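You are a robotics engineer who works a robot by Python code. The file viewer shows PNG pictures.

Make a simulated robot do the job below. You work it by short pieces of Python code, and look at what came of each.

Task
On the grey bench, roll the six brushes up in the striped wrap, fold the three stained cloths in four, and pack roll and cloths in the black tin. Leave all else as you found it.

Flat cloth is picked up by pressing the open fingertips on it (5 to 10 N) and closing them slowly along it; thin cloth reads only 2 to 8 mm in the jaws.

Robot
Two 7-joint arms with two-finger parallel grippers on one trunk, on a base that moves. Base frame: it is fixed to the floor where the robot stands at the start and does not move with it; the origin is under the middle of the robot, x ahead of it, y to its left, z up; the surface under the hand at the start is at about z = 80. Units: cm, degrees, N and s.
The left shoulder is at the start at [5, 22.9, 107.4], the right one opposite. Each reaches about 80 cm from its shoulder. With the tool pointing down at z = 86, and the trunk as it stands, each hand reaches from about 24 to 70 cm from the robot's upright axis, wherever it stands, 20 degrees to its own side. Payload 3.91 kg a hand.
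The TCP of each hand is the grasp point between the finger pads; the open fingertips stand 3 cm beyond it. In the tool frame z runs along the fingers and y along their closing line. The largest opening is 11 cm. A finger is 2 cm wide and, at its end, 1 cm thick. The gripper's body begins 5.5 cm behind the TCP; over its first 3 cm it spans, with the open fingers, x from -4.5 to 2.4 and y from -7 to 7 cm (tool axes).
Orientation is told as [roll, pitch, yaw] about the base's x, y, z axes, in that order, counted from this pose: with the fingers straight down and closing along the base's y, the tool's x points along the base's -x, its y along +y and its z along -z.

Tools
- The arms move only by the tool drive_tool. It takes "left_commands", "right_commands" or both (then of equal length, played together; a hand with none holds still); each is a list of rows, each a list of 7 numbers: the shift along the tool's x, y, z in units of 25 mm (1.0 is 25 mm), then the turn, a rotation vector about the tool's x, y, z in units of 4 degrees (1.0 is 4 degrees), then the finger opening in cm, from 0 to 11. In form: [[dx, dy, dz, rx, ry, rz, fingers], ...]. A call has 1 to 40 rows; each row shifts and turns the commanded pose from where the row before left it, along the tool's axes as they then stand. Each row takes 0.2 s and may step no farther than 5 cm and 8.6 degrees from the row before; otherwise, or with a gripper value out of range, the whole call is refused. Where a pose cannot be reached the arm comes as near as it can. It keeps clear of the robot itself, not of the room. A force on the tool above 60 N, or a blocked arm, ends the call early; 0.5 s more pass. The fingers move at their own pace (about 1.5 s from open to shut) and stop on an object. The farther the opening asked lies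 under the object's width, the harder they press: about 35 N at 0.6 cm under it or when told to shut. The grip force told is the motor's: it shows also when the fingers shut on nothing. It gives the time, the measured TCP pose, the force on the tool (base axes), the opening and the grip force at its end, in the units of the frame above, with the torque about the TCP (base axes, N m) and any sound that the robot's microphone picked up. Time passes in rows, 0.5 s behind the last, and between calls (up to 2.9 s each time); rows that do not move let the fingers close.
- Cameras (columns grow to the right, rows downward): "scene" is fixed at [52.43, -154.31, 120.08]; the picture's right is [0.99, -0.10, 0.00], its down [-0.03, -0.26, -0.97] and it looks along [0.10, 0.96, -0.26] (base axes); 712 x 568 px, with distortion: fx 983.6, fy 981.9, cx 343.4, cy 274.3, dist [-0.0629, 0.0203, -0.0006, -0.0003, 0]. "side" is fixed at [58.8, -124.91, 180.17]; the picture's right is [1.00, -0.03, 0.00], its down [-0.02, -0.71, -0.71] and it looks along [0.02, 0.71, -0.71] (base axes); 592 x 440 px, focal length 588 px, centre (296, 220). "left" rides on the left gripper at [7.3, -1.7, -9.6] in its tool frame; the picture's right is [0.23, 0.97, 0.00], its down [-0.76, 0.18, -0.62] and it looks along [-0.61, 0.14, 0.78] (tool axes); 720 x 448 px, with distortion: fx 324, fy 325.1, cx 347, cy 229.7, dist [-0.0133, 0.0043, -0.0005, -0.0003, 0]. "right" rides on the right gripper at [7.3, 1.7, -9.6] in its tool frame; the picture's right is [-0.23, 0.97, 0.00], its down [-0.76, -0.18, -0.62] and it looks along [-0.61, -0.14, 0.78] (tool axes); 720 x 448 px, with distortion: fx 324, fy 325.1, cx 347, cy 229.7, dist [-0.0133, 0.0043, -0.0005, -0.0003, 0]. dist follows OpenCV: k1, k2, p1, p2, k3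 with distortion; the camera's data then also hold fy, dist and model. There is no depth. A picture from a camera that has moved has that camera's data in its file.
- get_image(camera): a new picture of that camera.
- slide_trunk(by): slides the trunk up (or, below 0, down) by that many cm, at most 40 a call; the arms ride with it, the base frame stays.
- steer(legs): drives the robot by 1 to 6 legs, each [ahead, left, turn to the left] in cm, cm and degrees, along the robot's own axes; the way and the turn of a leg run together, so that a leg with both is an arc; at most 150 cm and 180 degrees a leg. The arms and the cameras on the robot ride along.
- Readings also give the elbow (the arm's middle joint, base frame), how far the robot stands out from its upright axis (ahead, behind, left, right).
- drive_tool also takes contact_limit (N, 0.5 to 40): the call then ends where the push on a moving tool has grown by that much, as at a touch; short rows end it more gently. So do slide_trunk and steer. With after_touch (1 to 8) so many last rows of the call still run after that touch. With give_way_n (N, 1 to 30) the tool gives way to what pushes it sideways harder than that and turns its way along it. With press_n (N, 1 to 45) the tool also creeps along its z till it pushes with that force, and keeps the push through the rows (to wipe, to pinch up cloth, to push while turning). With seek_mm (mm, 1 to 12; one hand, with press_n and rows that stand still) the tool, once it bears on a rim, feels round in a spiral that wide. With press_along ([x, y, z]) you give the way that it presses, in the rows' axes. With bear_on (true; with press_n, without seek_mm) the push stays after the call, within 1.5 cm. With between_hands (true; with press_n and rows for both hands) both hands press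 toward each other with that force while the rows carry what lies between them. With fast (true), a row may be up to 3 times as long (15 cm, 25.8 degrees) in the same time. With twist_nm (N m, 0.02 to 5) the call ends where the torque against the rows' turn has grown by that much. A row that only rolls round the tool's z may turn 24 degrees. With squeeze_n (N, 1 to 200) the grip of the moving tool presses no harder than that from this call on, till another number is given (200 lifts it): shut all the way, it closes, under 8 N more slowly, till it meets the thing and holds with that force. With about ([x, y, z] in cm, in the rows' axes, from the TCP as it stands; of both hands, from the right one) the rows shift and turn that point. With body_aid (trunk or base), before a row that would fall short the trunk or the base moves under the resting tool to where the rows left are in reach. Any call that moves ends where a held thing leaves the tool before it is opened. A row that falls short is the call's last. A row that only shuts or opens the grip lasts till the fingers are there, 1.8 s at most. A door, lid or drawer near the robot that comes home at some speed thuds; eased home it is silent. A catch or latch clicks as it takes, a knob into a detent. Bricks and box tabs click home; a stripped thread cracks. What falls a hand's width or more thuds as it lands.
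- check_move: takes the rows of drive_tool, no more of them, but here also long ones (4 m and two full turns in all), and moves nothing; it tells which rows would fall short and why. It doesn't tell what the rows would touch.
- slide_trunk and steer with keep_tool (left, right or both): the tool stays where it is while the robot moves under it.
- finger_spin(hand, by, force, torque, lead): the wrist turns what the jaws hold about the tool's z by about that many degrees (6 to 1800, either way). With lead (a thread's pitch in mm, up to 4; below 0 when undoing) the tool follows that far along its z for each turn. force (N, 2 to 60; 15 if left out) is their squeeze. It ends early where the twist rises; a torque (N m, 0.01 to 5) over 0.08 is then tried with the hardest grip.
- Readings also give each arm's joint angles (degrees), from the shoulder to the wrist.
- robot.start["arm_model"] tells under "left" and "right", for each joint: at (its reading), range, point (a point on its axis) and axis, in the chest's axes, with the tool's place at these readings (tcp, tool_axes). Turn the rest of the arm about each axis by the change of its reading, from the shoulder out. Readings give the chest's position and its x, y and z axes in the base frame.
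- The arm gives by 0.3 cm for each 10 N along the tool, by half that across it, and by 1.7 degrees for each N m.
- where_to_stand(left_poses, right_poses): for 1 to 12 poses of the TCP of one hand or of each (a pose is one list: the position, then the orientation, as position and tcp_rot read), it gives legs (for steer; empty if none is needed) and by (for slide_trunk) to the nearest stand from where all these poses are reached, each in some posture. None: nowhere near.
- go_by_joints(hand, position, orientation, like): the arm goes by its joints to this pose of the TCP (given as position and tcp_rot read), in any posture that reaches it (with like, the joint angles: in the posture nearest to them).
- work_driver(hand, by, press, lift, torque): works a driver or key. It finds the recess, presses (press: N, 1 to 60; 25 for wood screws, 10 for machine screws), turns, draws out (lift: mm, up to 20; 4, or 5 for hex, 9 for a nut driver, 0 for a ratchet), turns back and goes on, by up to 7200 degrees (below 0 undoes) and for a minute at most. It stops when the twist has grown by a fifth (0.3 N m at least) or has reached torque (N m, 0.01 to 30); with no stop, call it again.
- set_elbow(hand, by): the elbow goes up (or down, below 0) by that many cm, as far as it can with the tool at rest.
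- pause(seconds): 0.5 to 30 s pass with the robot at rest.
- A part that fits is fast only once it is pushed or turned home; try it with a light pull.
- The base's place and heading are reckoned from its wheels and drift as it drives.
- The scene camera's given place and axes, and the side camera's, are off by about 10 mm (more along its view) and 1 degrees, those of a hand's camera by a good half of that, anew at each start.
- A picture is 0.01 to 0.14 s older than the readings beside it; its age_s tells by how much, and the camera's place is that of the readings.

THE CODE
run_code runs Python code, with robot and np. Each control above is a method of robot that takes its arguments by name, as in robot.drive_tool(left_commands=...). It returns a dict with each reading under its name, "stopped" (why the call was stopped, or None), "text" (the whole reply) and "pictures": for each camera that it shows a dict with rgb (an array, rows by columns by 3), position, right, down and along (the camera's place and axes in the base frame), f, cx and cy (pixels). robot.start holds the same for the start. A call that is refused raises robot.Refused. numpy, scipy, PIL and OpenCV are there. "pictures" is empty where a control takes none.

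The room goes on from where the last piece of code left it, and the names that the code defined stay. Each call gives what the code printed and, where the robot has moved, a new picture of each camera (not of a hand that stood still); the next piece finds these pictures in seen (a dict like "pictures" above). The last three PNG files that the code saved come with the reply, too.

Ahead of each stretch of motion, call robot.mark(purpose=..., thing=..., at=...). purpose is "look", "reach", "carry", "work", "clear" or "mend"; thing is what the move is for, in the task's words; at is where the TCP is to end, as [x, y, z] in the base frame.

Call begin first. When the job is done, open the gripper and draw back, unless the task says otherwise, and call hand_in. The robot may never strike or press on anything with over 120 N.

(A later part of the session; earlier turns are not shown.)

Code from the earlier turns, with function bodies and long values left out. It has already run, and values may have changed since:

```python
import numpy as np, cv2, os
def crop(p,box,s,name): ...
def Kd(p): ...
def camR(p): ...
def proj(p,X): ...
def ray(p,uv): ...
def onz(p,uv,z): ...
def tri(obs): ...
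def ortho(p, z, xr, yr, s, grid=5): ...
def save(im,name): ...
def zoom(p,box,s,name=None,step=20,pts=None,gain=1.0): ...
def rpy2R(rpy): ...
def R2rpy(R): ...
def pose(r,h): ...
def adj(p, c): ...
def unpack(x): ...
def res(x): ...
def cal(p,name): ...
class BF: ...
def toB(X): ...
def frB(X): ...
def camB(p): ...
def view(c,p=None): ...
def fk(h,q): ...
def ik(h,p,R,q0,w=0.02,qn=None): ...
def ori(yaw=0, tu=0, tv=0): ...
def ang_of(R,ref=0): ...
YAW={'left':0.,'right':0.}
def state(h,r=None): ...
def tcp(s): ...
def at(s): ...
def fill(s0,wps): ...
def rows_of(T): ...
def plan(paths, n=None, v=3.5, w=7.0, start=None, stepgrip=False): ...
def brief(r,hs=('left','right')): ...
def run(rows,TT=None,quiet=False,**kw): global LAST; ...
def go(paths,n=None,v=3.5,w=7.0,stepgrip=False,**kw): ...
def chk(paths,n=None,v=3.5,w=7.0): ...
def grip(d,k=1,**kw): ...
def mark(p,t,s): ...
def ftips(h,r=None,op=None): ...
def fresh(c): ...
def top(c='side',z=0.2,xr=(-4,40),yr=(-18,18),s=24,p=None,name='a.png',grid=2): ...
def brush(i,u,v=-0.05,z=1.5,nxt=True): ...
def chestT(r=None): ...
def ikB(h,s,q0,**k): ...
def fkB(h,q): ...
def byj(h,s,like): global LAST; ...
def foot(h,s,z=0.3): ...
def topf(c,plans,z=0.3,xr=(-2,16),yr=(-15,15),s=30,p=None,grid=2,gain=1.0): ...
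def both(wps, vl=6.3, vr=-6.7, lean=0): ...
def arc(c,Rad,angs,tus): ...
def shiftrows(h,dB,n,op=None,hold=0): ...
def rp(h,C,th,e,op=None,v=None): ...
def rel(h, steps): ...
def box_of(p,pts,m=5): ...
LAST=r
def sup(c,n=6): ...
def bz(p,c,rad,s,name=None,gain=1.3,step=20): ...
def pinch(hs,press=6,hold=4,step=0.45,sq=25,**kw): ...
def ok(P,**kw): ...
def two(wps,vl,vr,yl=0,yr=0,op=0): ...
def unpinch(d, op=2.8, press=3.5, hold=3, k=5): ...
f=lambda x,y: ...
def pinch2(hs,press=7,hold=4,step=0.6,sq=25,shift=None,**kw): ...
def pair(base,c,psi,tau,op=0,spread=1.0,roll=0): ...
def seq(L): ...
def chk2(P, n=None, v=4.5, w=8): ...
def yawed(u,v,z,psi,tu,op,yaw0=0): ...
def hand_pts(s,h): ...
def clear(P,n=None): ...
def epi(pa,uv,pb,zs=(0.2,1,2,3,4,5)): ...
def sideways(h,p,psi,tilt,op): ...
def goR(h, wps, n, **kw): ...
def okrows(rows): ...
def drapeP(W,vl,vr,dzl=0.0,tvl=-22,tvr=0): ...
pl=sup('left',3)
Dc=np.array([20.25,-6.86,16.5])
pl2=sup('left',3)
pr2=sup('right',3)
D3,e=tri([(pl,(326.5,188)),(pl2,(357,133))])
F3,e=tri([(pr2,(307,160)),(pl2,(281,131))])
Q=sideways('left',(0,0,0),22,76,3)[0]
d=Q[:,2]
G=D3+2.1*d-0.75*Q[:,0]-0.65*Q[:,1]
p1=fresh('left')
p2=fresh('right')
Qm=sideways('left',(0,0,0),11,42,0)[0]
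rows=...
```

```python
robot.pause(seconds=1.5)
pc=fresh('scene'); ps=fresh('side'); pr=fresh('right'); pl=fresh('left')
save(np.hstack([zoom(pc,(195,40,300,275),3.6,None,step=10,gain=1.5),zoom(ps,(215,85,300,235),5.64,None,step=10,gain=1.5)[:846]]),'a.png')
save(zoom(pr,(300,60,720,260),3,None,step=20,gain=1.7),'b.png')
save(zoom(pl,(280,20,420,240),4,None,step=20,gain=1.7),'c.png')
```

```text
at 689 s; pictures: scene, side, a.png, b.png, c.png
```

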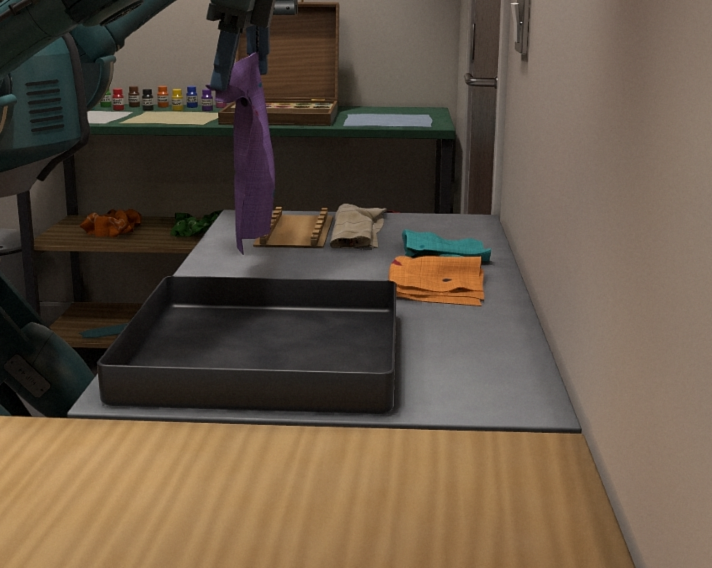

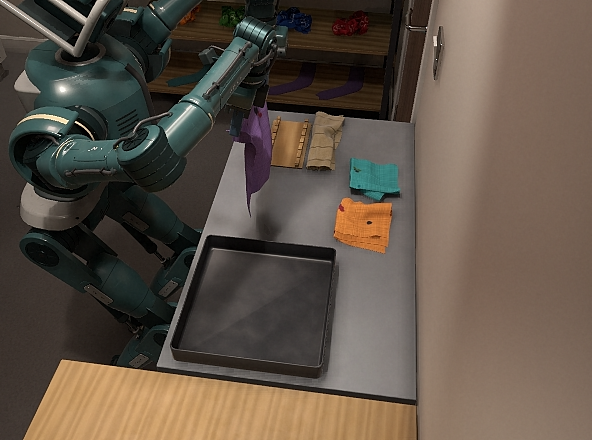

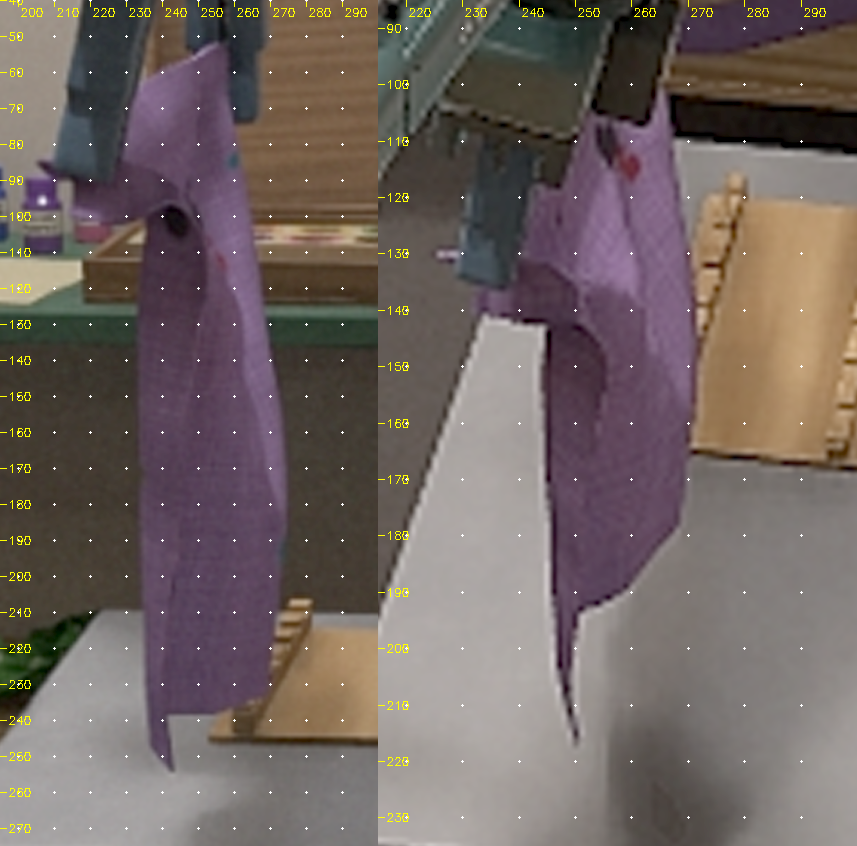

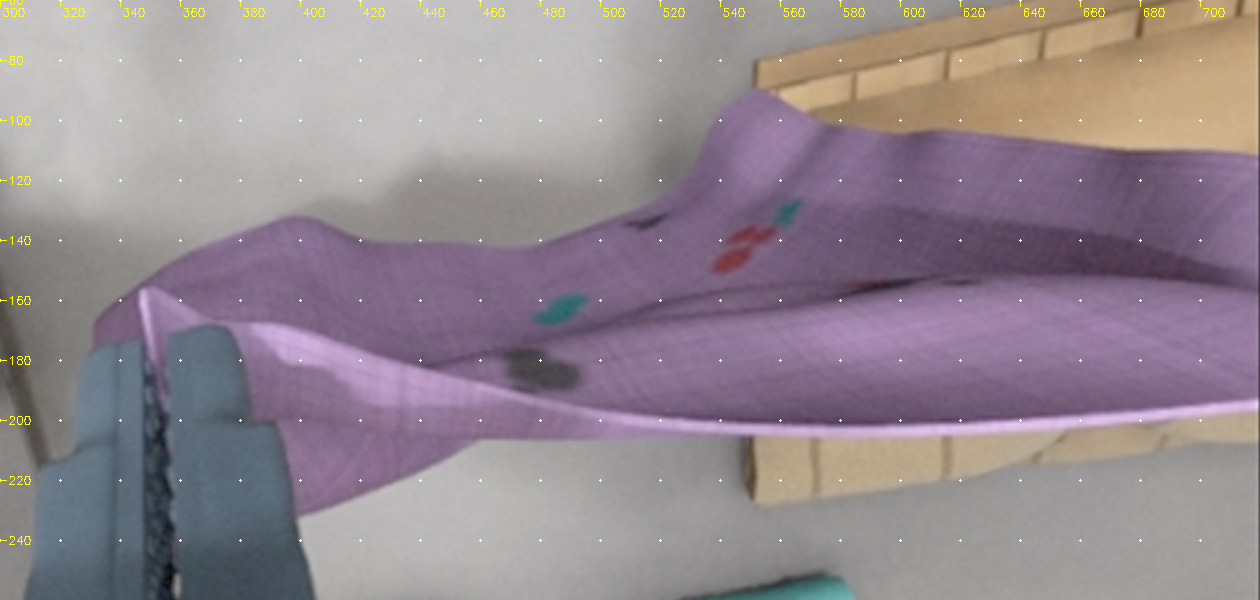

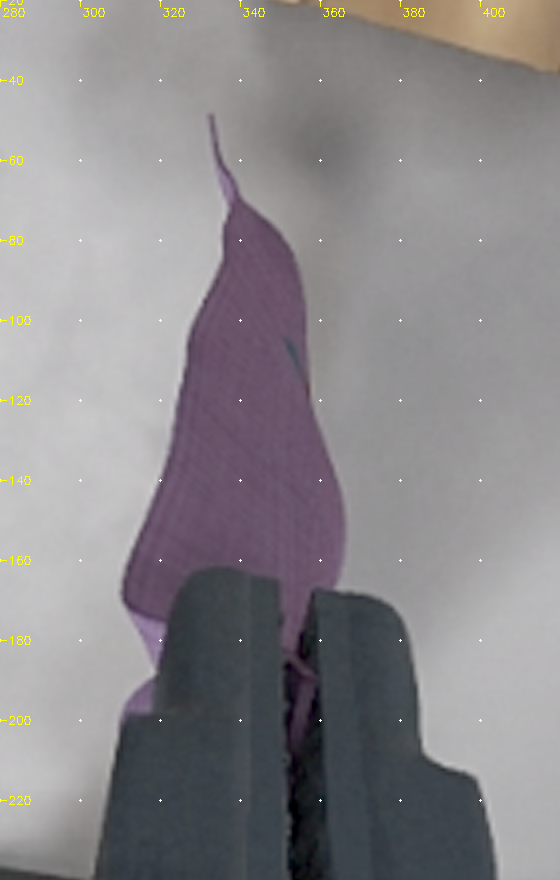

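```python
print('RB',tri([(pc,(243,254.5)),(ps,(250,217))]))
print('LB',tri([(pl,(332,48)),(pr,(553,90))]))
print('mid bottom',tri([(pc,(241,238)),(ps,(250.5,193.5))]),tri([(pc,(269,231)),(ps,(268.5,178))]))
print(onz(pr,[(500,200),(600,204),(700,198)],29.5).round(1),pr['position'].round(1))
X=np.array([[10.6,10.66,27.1],[10.6,9.66,29.2]]); print(proj(pc,X))
```

```text
RB (array([ 11.36378039, -11.31158188,   6.01045364]), [array([-1. , -0.1]), array([0.6, 0. ])])
LB (array([ 8.96280654, 11.52578295,  5.04237944]), [array([0.8, 0.4]), array([ 0.2, -0.9])])
mid bottom (array([ 9.94879818, -3.82416188,  6.19847944]), [array([-0.5, -0.1]), array([0.3, 0. ])]) (array([12.93768604,  3.04645575,  5.45886366]), [array([ 0.1, -0. ]), array([-0.1, -0. ])])
[[ 9.1 -2.5 29.5]
 [10.   1.2 29.5]
 [10.5  4.7 29.5]] [ 3.7 -6.8 41.6]
[[257.3320108   73.04093245]
 [255.99035446  58.91000584]]
at 689 s; pictures: none, as the robot has not moved
```

```python
W=[(9.0,22.4,0,-14),(13.3,21.2,0,-14),(16.5,19.0,0,-13),(20.3,15.2,3,-10),(23.1,11.2,10,-5)]
P={'left':[[w[0],11.0,w[1],-90,w[2],0,0] for w in W],'right':[[w[0]-2.3,-8.45,w[1]-1.1,0,w[3],0,0] for w in W]}
n=[4,5,4,4,5]; ok(P,n=n); clear(P,n)
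mark('work','purple cloth',P['right'][-1])
go(P,n=n)
ps=sup('side',3); pr=fresh('right'); pl=fresh('left')
save(np.hstack([top(p=q,z=0.2,xr=(4,28),yr=(-16,15),s=19,name=None) for q in (ps,pl,pr)]),'a.png')
```

```text
22 rows: every row is in reach
{'l:bench': np.float64(11.03), 'r:bench': np.float64(10.01)}
left [23.05, 10.83, 11.24, -90.17, 10.2, 0.07, 0.0] w 0.19 gf 20.7 F [-0.6, -1.8, -0.6] q [111, 28, -109, 94, 99, -76, -27]
right [20.79, -8.52, 10.06, -0.15, -5.0, -0.09, 0.0] w 0.24 gf 24.0 F [-0.0, 1.5, 0.6] q [102, 23, -99, 83, 105, -89, 59]
t 694.3 stopped None ["left joints allow a turn about the tool's z of: [140.0, -200.0]", "right joints allow a turn about the tool's z of: [130.0, -230.0]"]
at 694 s; pictures: scene, right, left, side, a.png
```

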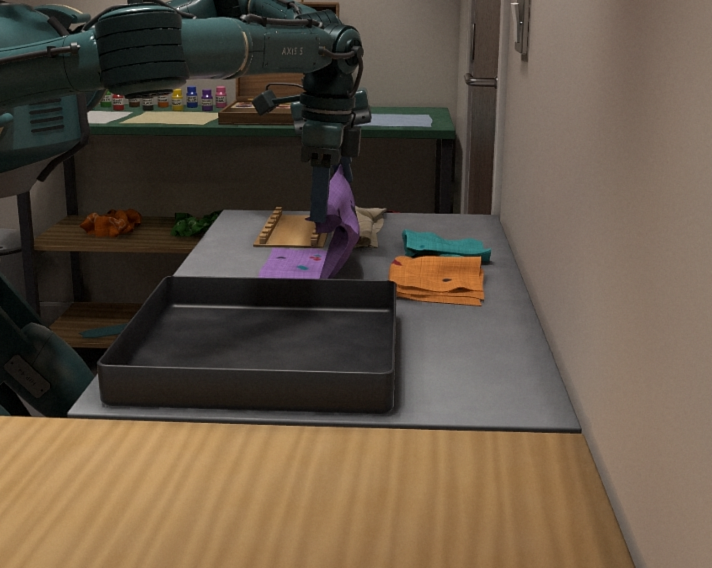

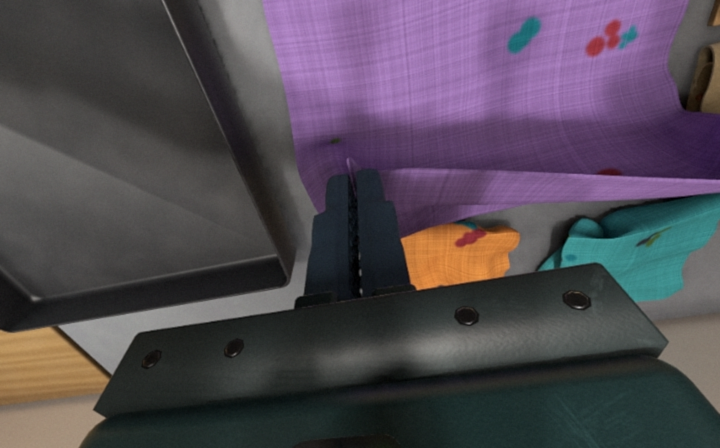

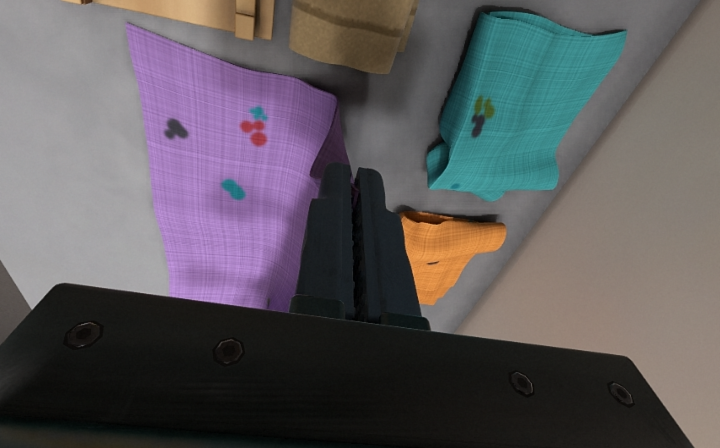

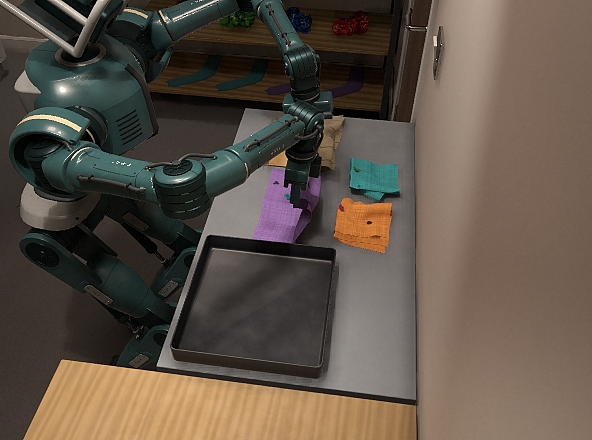

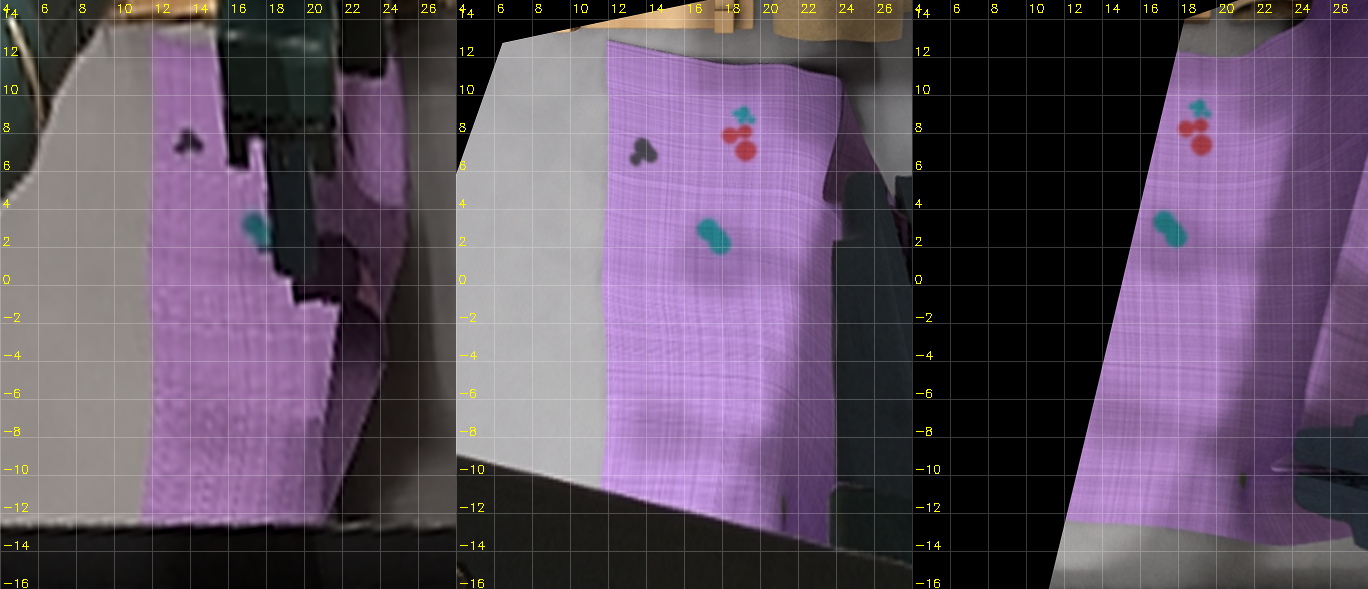

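```python
P={'left':[[21.8,11.0,8.2,-90,24,0,0],[18.3,11.1,4.9,-90,32,0,0],[15.8,11.2,2.8,-90,35,0,0],[15.3,11.2,2.25,-90,35,0,0]],
   'right':[[19.8,-8.2,7.6,0,0,0,0],[16.7,-8.0,4.7,0,4,0,0],[14.4,-7.9,2.7,0,3,0,0],[14.0,-7.9,2.2,0,2,0,0]]}
n=[4,4,3,2]; ok(P,n=n); c=clear(P,n)
assert min(v for k,v in c.items() if 'bench' not in k)>0.9
mark('work','purple cloth',P['right'][-1])
go(P,n=n)
ps=sup('side',3); pr=fresh('right'); pl=fresh('left')
save(np.hstack([top(p=q,z=0.4,xr=(6,28),yr=(-16,15),s=21,name=None) for q in (ps,pl,pr)]),'a.png')
```

```text
13 rows: every row is in reach
{'l:rack': np.float64(1.5), 'l:bench': np.float64(1.68), 'r:bench': np.float64(2.17)}
left [15.34, 11.27, 2.29, -89.76, 34.8, -0.08, 0.0] w 0.19 gf 20.8 F [-0.5, -0.4, -0.2] q [106, 32, -122, 130, 48, -71, 20]
right [14.03, -7.91, 2.29, -0.25, 1.8, -0.01, 0.0] w 0.24 gf 24.0 F [0.2, 0.1, 0.1] q [98, 29, -105, 107, 91, -77, 78]
t 697.3 stopped None ["left joints allow a turn about the tool's z of: [210.0, -240.0]", "right joints allow a turn about the tool's z of: [90.0, -250.0]"]
at 697 s; pictures: scene, right, left, side, a.png
```

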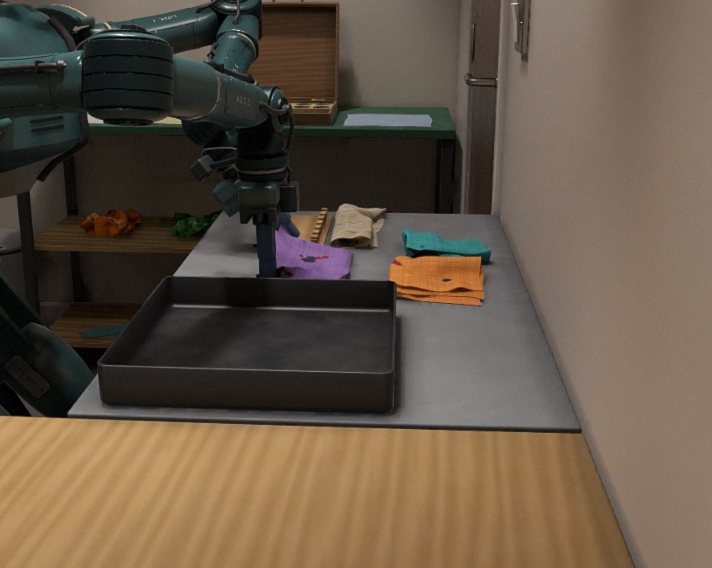

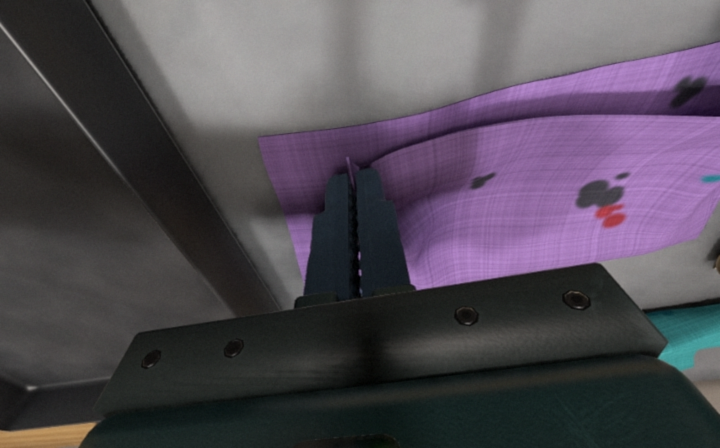

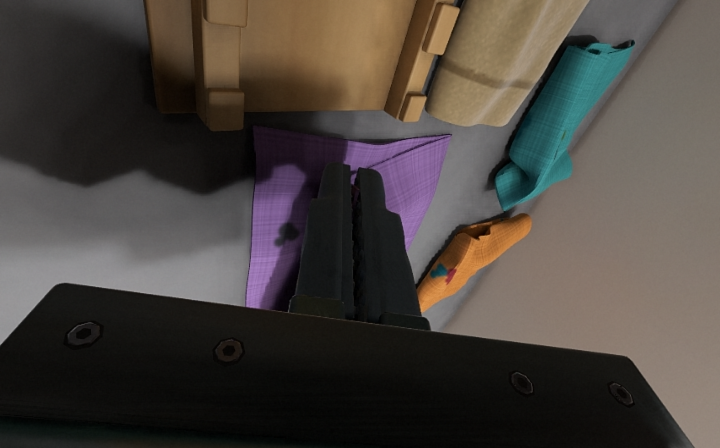

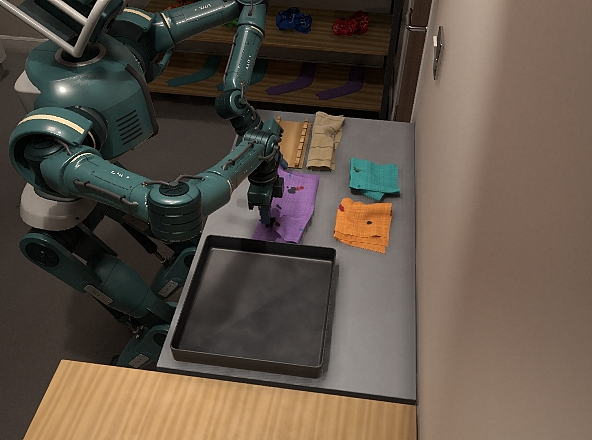

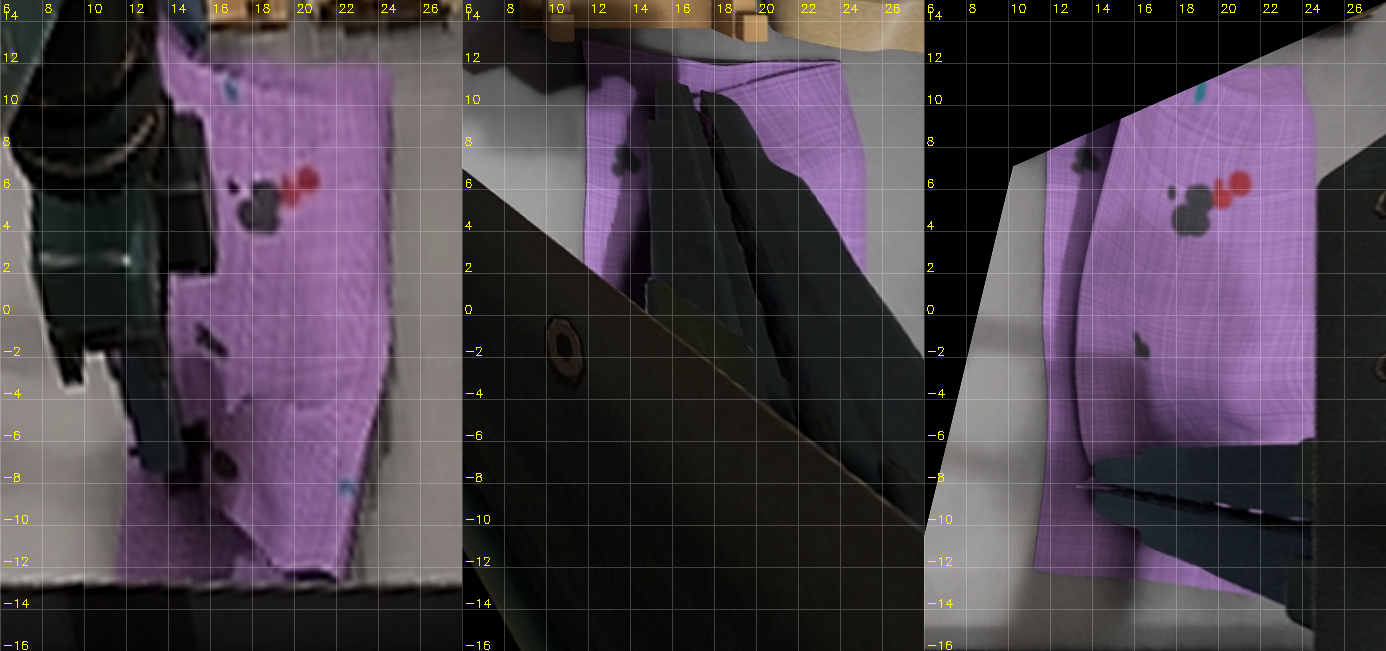

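```python
P={'left':[[15.6,11.3,2.1,-90,35,0,0],[14.4,11.2,2.7,-90,35,0,2.6],[12.8,10.0,5.5,-85,30,0,3.6]],
   'right':[[14.6,-8.0,2.3,0,2,0,0],[14.6,-8.9,2.5,0,2,0,3.6],[14.9,-8.8,5.6,0,0,0,4.6]]}
n=[2,4,4]; ok(P,n=n); c=clear(P,n)
assert min(v for k,v in c.items() if 'bench' not in k)>0.9
mark('clear','purple cloth',P['right'][-1])
go(P,n=n)
ps=sup('side',3); pr=fresh('right'); pl=fresh('left')
save(np.hstack([top(p=q,z=0.4,xr=(6,28),yr=(-16,15),s=21,name=None) for q in (ps,pl,pr)]),'a.png')
```

```text
10 rows: every row is in reach
{'l:rack': np.float64(1.4), 'l:bench': np.float64(1.33), 'r:tinL': np.float64(2.8), 'r:bench': np.float64(2.26)}
left [12.82, 9.96, 5.54, -85.21, 30.09, 0.0, 3.6] w 3.65 gf 0.0 F [-0.6, -0.1, -0.3] q [109, 32, -116, 132, 61, -74, 21]
right [14.85, -8.83, 5.57, 0.15, 0.3, 0.1, 4.6] w 4.67 gf 0.0 F [0.2, 0.1, 0.1] q [100, 30, -102, 105, 96, -81, 73]
t 700.0 stopped None ["left joints allow a turn about the tool's z of: [210.0, -180.0]", "right joints allow a turn about the tool's z of: [100.0, -240.0]"]
at 700 s; pictures: scene, right, left, side, a.png
```

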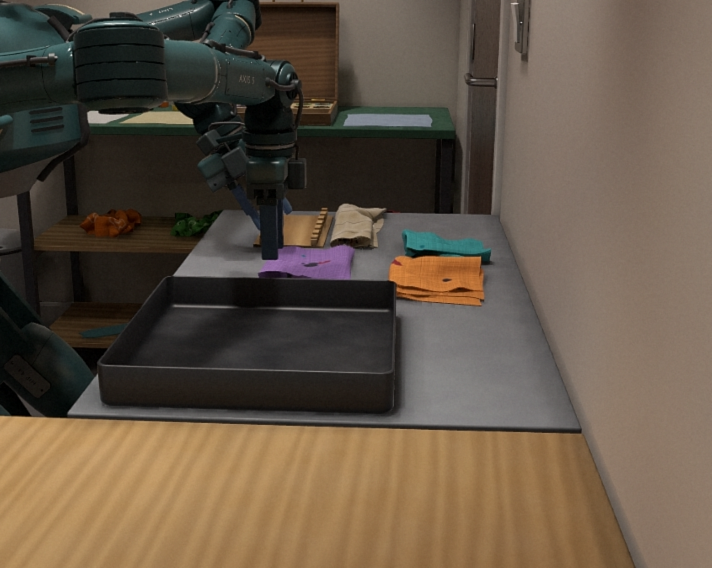

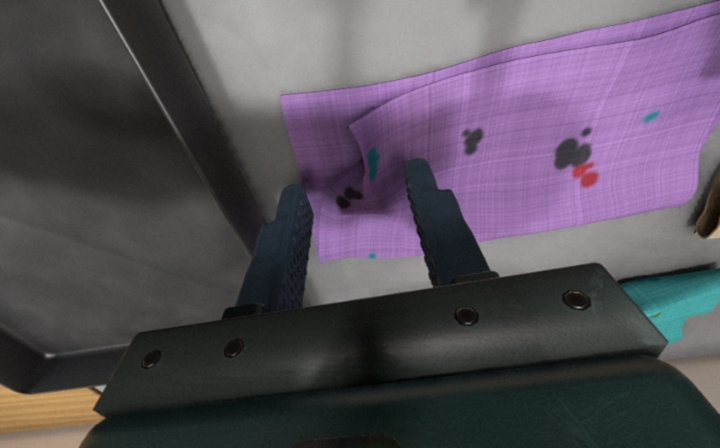

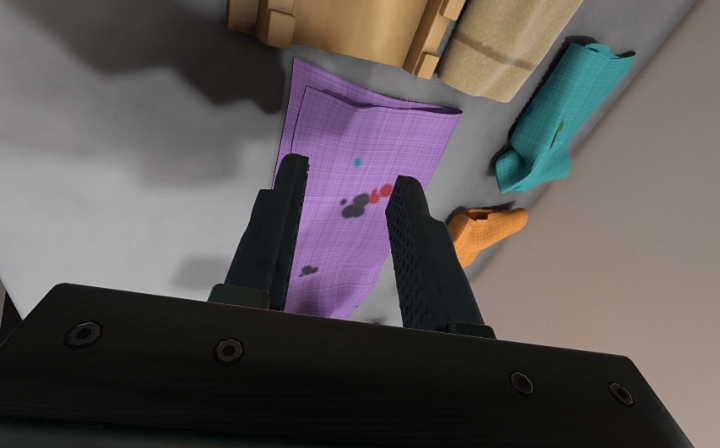

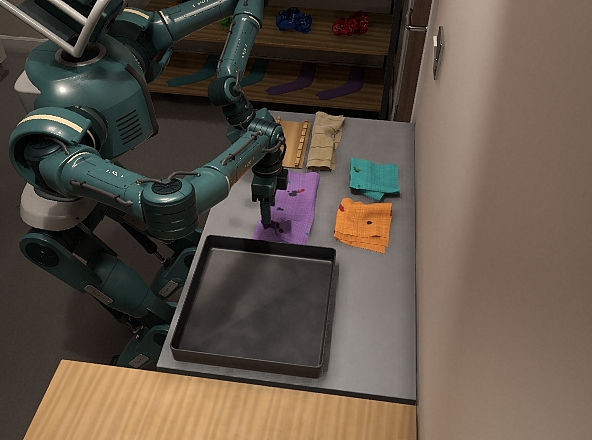

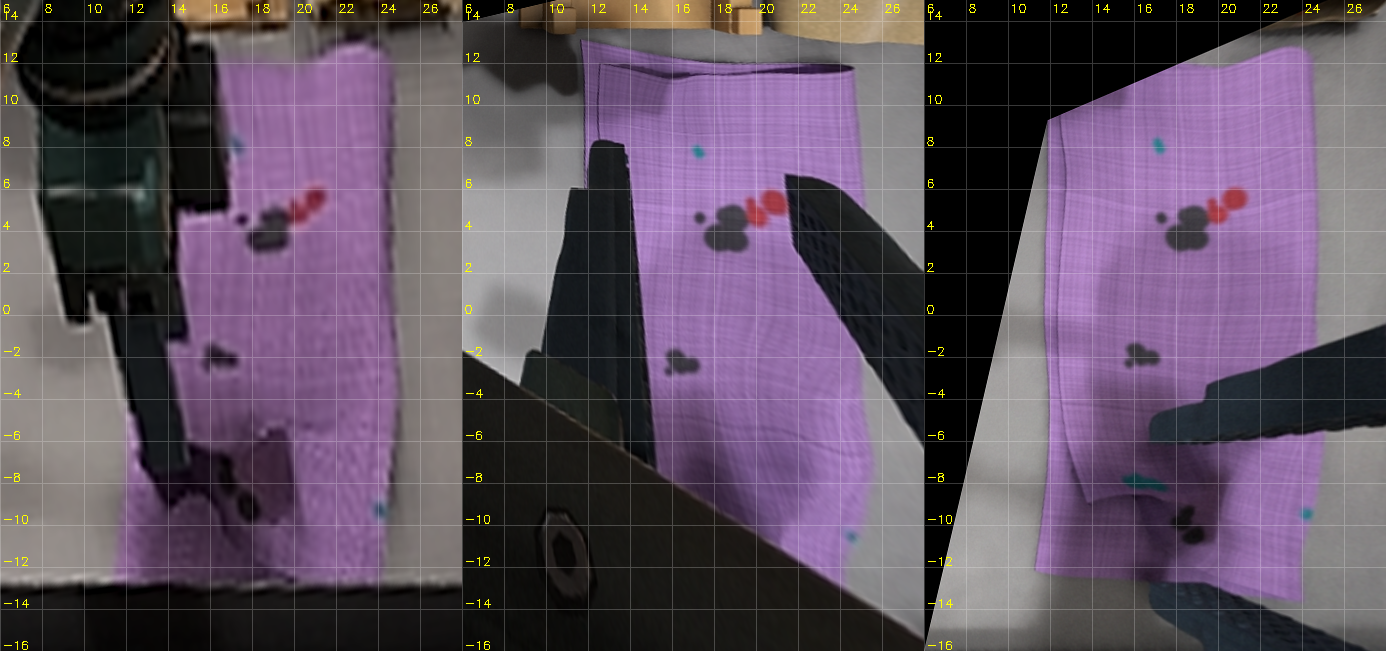

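```python
P={'left':[[12.2,5,5.3,-42,31,0,3.6],[12.4,0.5,3.8,-3,31,0,3.6],[12.5,0.0,2.0,0,31,0,3.6]],'right':[[20,-6,6,0,-5,0,4.2],[23.1,-1.2,4.8,0,-11,0,3.6],[23.2,-0.6,3.4,0,-12,0,3.6]]}
n=[6,6,3]; ok(P,n=n); clear(P,n)
mark('reach','purple cloth',P['left'][-1])
go(P,n=n)
ps=sup('side',3); pr=sup('right',3); pl=sup('left',4); S=[state('left'),state('right')]
S[0][2]=0.4;S[1][2]=0.4
save(np.hstack([topf('side',S,0.4,(8,28),(-14,14),22,p=ps),topf('right',S,0.8,(8,28),(-14,14),22,p=pr)]),'a.png')
save(topf('left',S,0.4,(8,16),(-5,5),90,p=pl,grid=1,gain=1.2),'b.png')
```

```text
16 rows: every row is in reach
{'l:bench': np.float64(1.48), 'r:bench': np.float64(3.19)}
left [12.5, 0.01, 1.94, -0.04, 31.3, -0.13, 3.6] w 3.65 gf 0.0 F [-0.6, -0.4, 0.0] q [88, 15, -102, 120, 52, -89, 108]
right [23.19, -0.57, 3.4, 0.05, -12.0, -0.21, 3.6] w 3.75 gf 0.0 F [-0.2, 0.2, 0.2] q [92, 4, -100, 56, 106, -91, 52]
t 703.6 stopped None ["left joints allow a turn about the tool's z of: [310.0, -100.0]", "right joints allow a turn about the tool's z of: [120.0, -220.0]"]
at 704 s; pictures: scene, right, left, side, a.png, b.png
```

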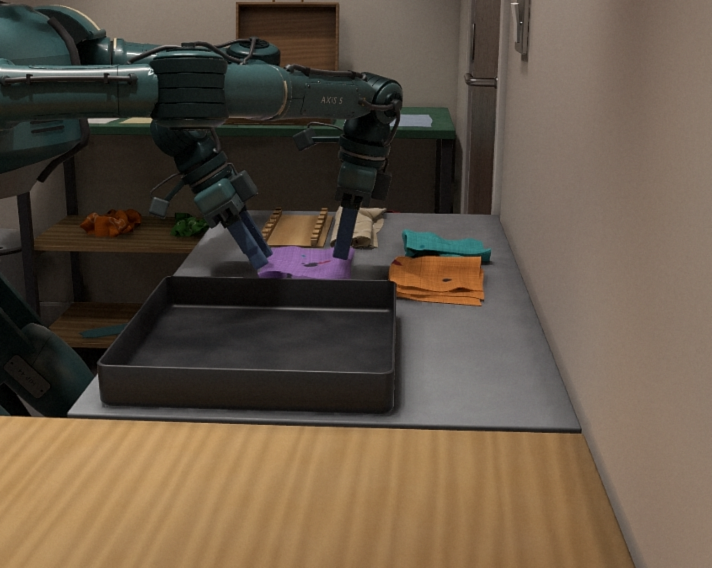

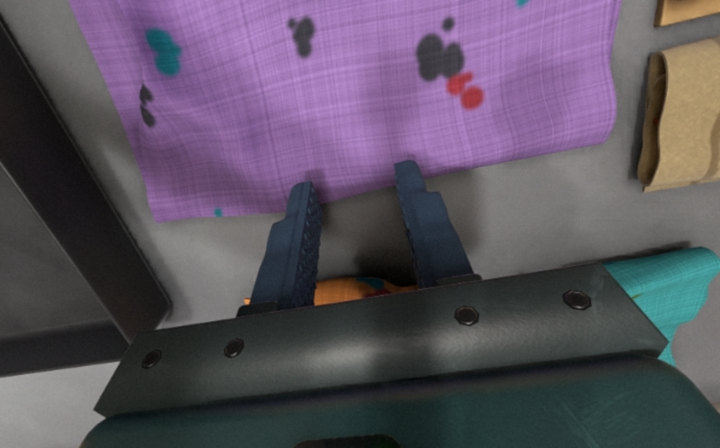

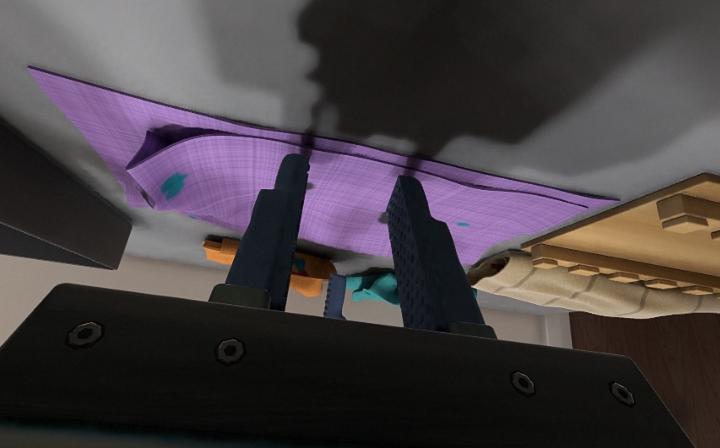

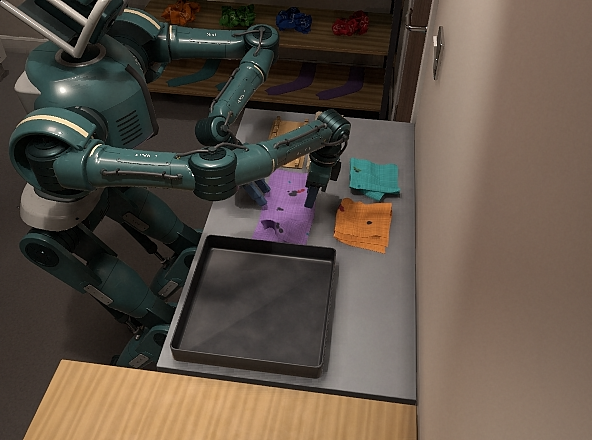

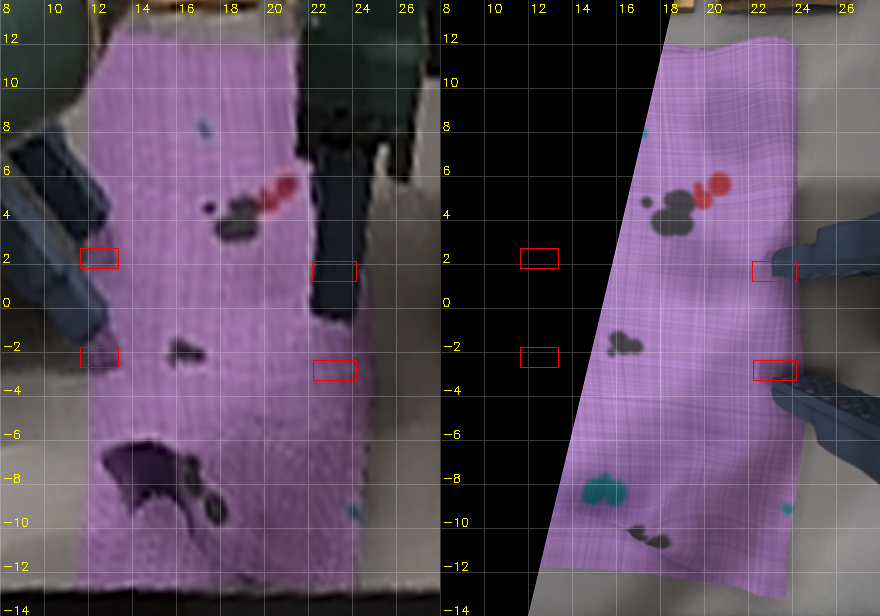

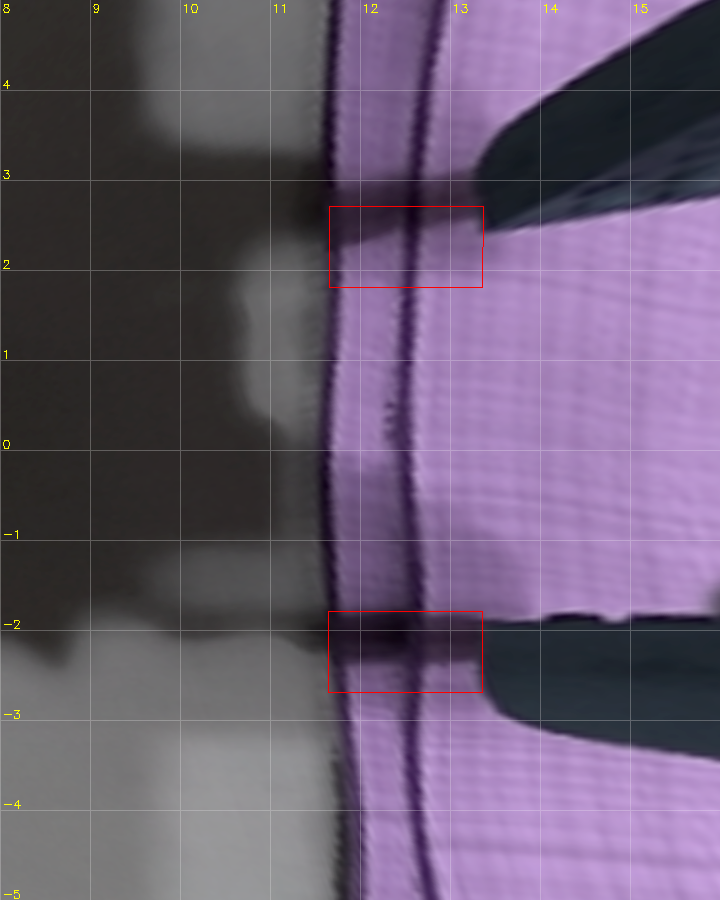

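```python
P={'left':[[12.56,0.0,0.95,0,31,0,3.6]],'right':[[23.35,-0.55,0.62,0,-12,0,3.6]]}
mark('reach','purple cloth',P['left'][-1])
go(P,n=[5])
r=pinch2(['left','right'],press=7,hold=4,step=0.45)
ps=sup('side',3)
save(bz(ps,np.array([18,0,1.]),14,800),'a.png')
```

```text
left [12.47, 0.06, 0.89, 0.13, 30.9, 0.08, 3.6] w 3.65 gf 0.0 F [-0.4, -0.4, 0.0] q [88, 14, -104, 119, 51, -88, 109]
right [23.31, -0.58, 0.58, 0.05, -12.0, -0.11, 3.6] w 3.46 gf 0.1 F [-0.1, 0.3, 0.3] q [89, 3, -100, 55, 104, -88, 50]
t 705.2 stopped None ["left joints allow a turn about the tool's z of: [300.0, -100.0]", "right joints allow a turn about the tool's z of: [120.0, -220.0]"]
left [12.78, 0.01, 0.73, 0.13, 30.9, -0.12, 0.0] w 0.19 gf 21.4 F [-1.1, 0.5, 5.7] q [87, 15, -104, 118, 51, -88, 109]
right [23.23, -0.54, 0.34, 0.15, -12.1, 0.27, 0.0] w 0.38 gf 21.2 F [-0.7, 1.3, 5.4] q [88, 3, -100, 55, 104, -88, 50]
t 709.2 stopped None ["left joints allow a turn about the tool's z of: [290.0, -130.0]", "right joints allow a turn about the tool's z of: [120.0, -220.0]"]
at 709 s; pictures: scene, right, left, side, a.png
```

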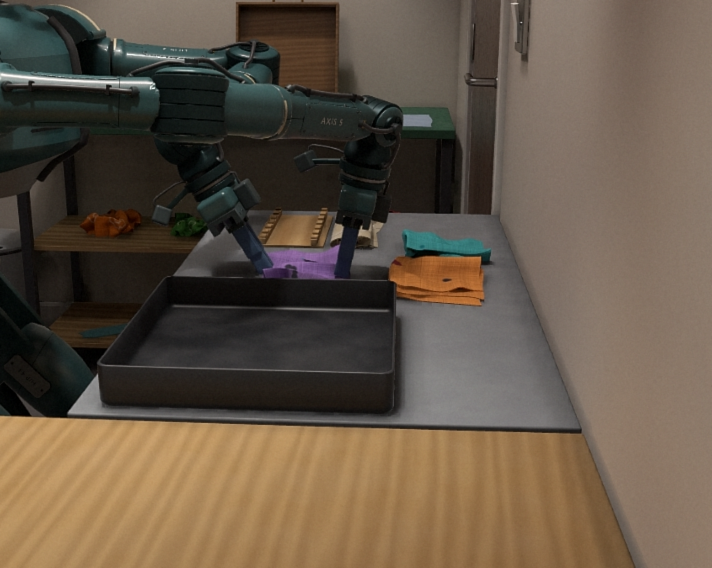

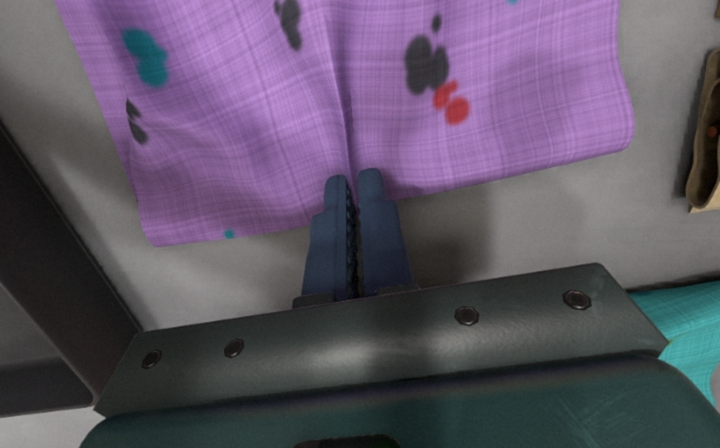

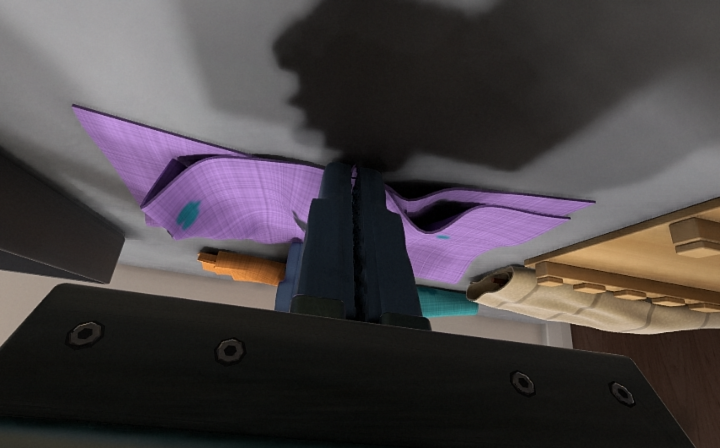

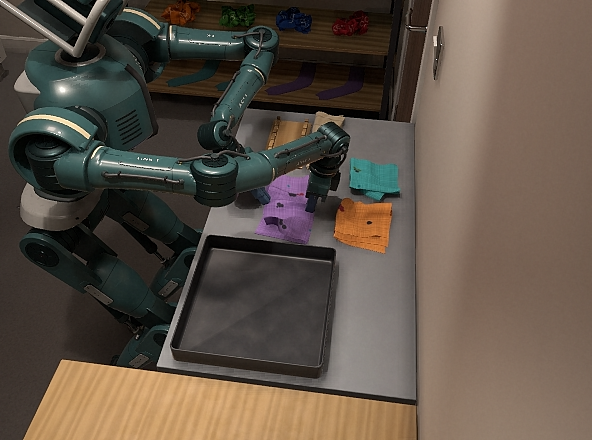

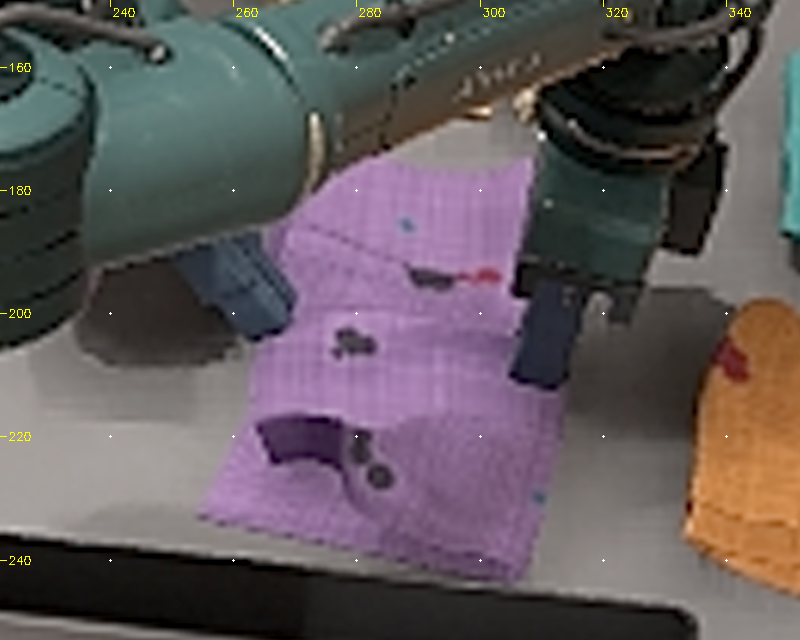

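```python
pl=sup('left',6)
save(zoom(pl,(220,120,520,270),4.5,None,step=10,gain=1.7),'a.png')
save(zoom(sup('scene',6),(240,230,370,290),9,None,step=10,gain=1.3),'b.png')
print(onz(pl,[(71,104),(597,202)],0.4).round(1))
```

```text
[[ 11.5 -10.4   0.4]
 [ 10.6  10.1   0.4]]
at 709 s; pictures: a.png, b.png
```

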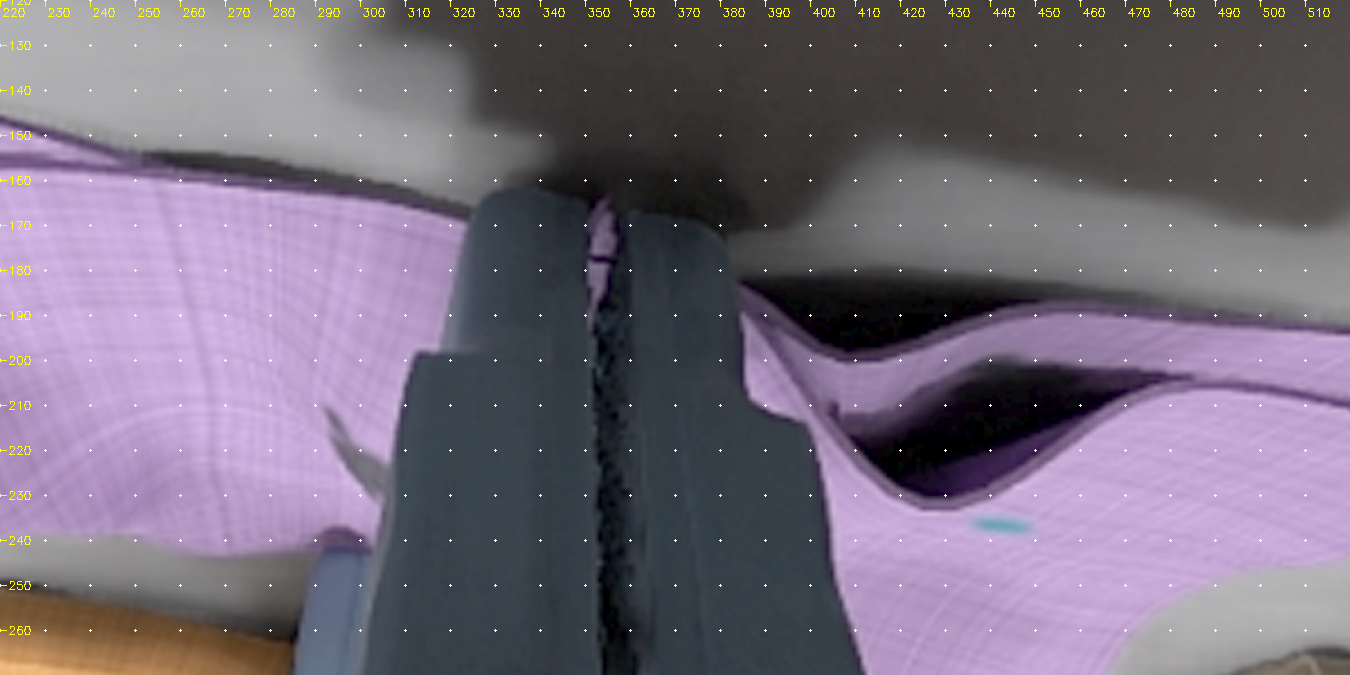

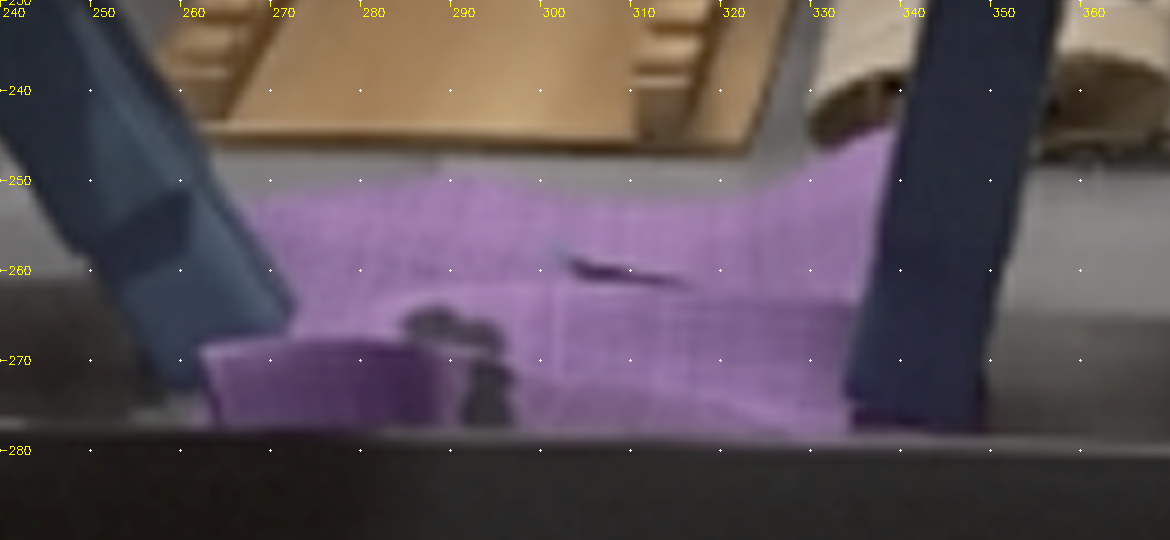

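```python
base={h:list(state(h)) for h in ('left','right')}
base['left'][2]=0.8; base['right'][2]=0.45
c0=np.mean([base[h][:3] for h in base],0); print(c0)
L=[pair(base,c0+[0,0,3],0,0,spread=1.01),pair(base,c0+[-0.7,-1,8.5],0,0,spread=1.02,roll=-4),pair(base,(15,-7.5,13.3),0,0,spread=1.02,roll=-22)]
L2=[pair(base,c,0,0,spread=1.01,roll=r) for c,r in (((15,-8,11),-24),((14.8,-3,9.7),-26),((14.5,0.5,7),-24),((14.3,3,3.6),-20),((14.3,3.7,1.8),-18))]
chk2(seq(L+L2)); clear(seq(L+L2))
P=seq(L); n=[4,4,7]; ok(P,n=n)
mark('work','purple cloth',P['right'][-1])
go(P,n=n)
save(bz(fresh('side'),np.array([15,-7,7.]),12,700),'a.png')
save(bz(fresh('scene'),np.array([15,-7,7.]),12,700),'b.png')
```

```text
[18.00428497 -0.266599    0.625     ]
every row is in reach
{'l:bench': np.float64(0.21), 'r:bench': np.float64(0.12)}
15 rows: every row is in reach
left [9.81, -7.25, 13.15, 11.79, 32.85, -18.27, 0.0] w 0.19 gf 20.7 F [-0.3, -0.1, -0.3] q [92, 14, -86, 124, 58, -86, 118]
right [20.34, -7.77, 12.79, -5.0, -13.27, -21.38, 0.0] w 0.38 gf 21.7 F [0.1, -0.1, 0.2] q [107, 5, -109, 65, 111, -107, 58]
t 712.7 stopped None ["left joints allow a turn about the tool's z of: [320.0, -80.0]", "right joints allow a turn about the tool's z of: [130.0, -230.0]"]
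at 713 s; pictures: scene, right, left, side, a.png, b.png
```

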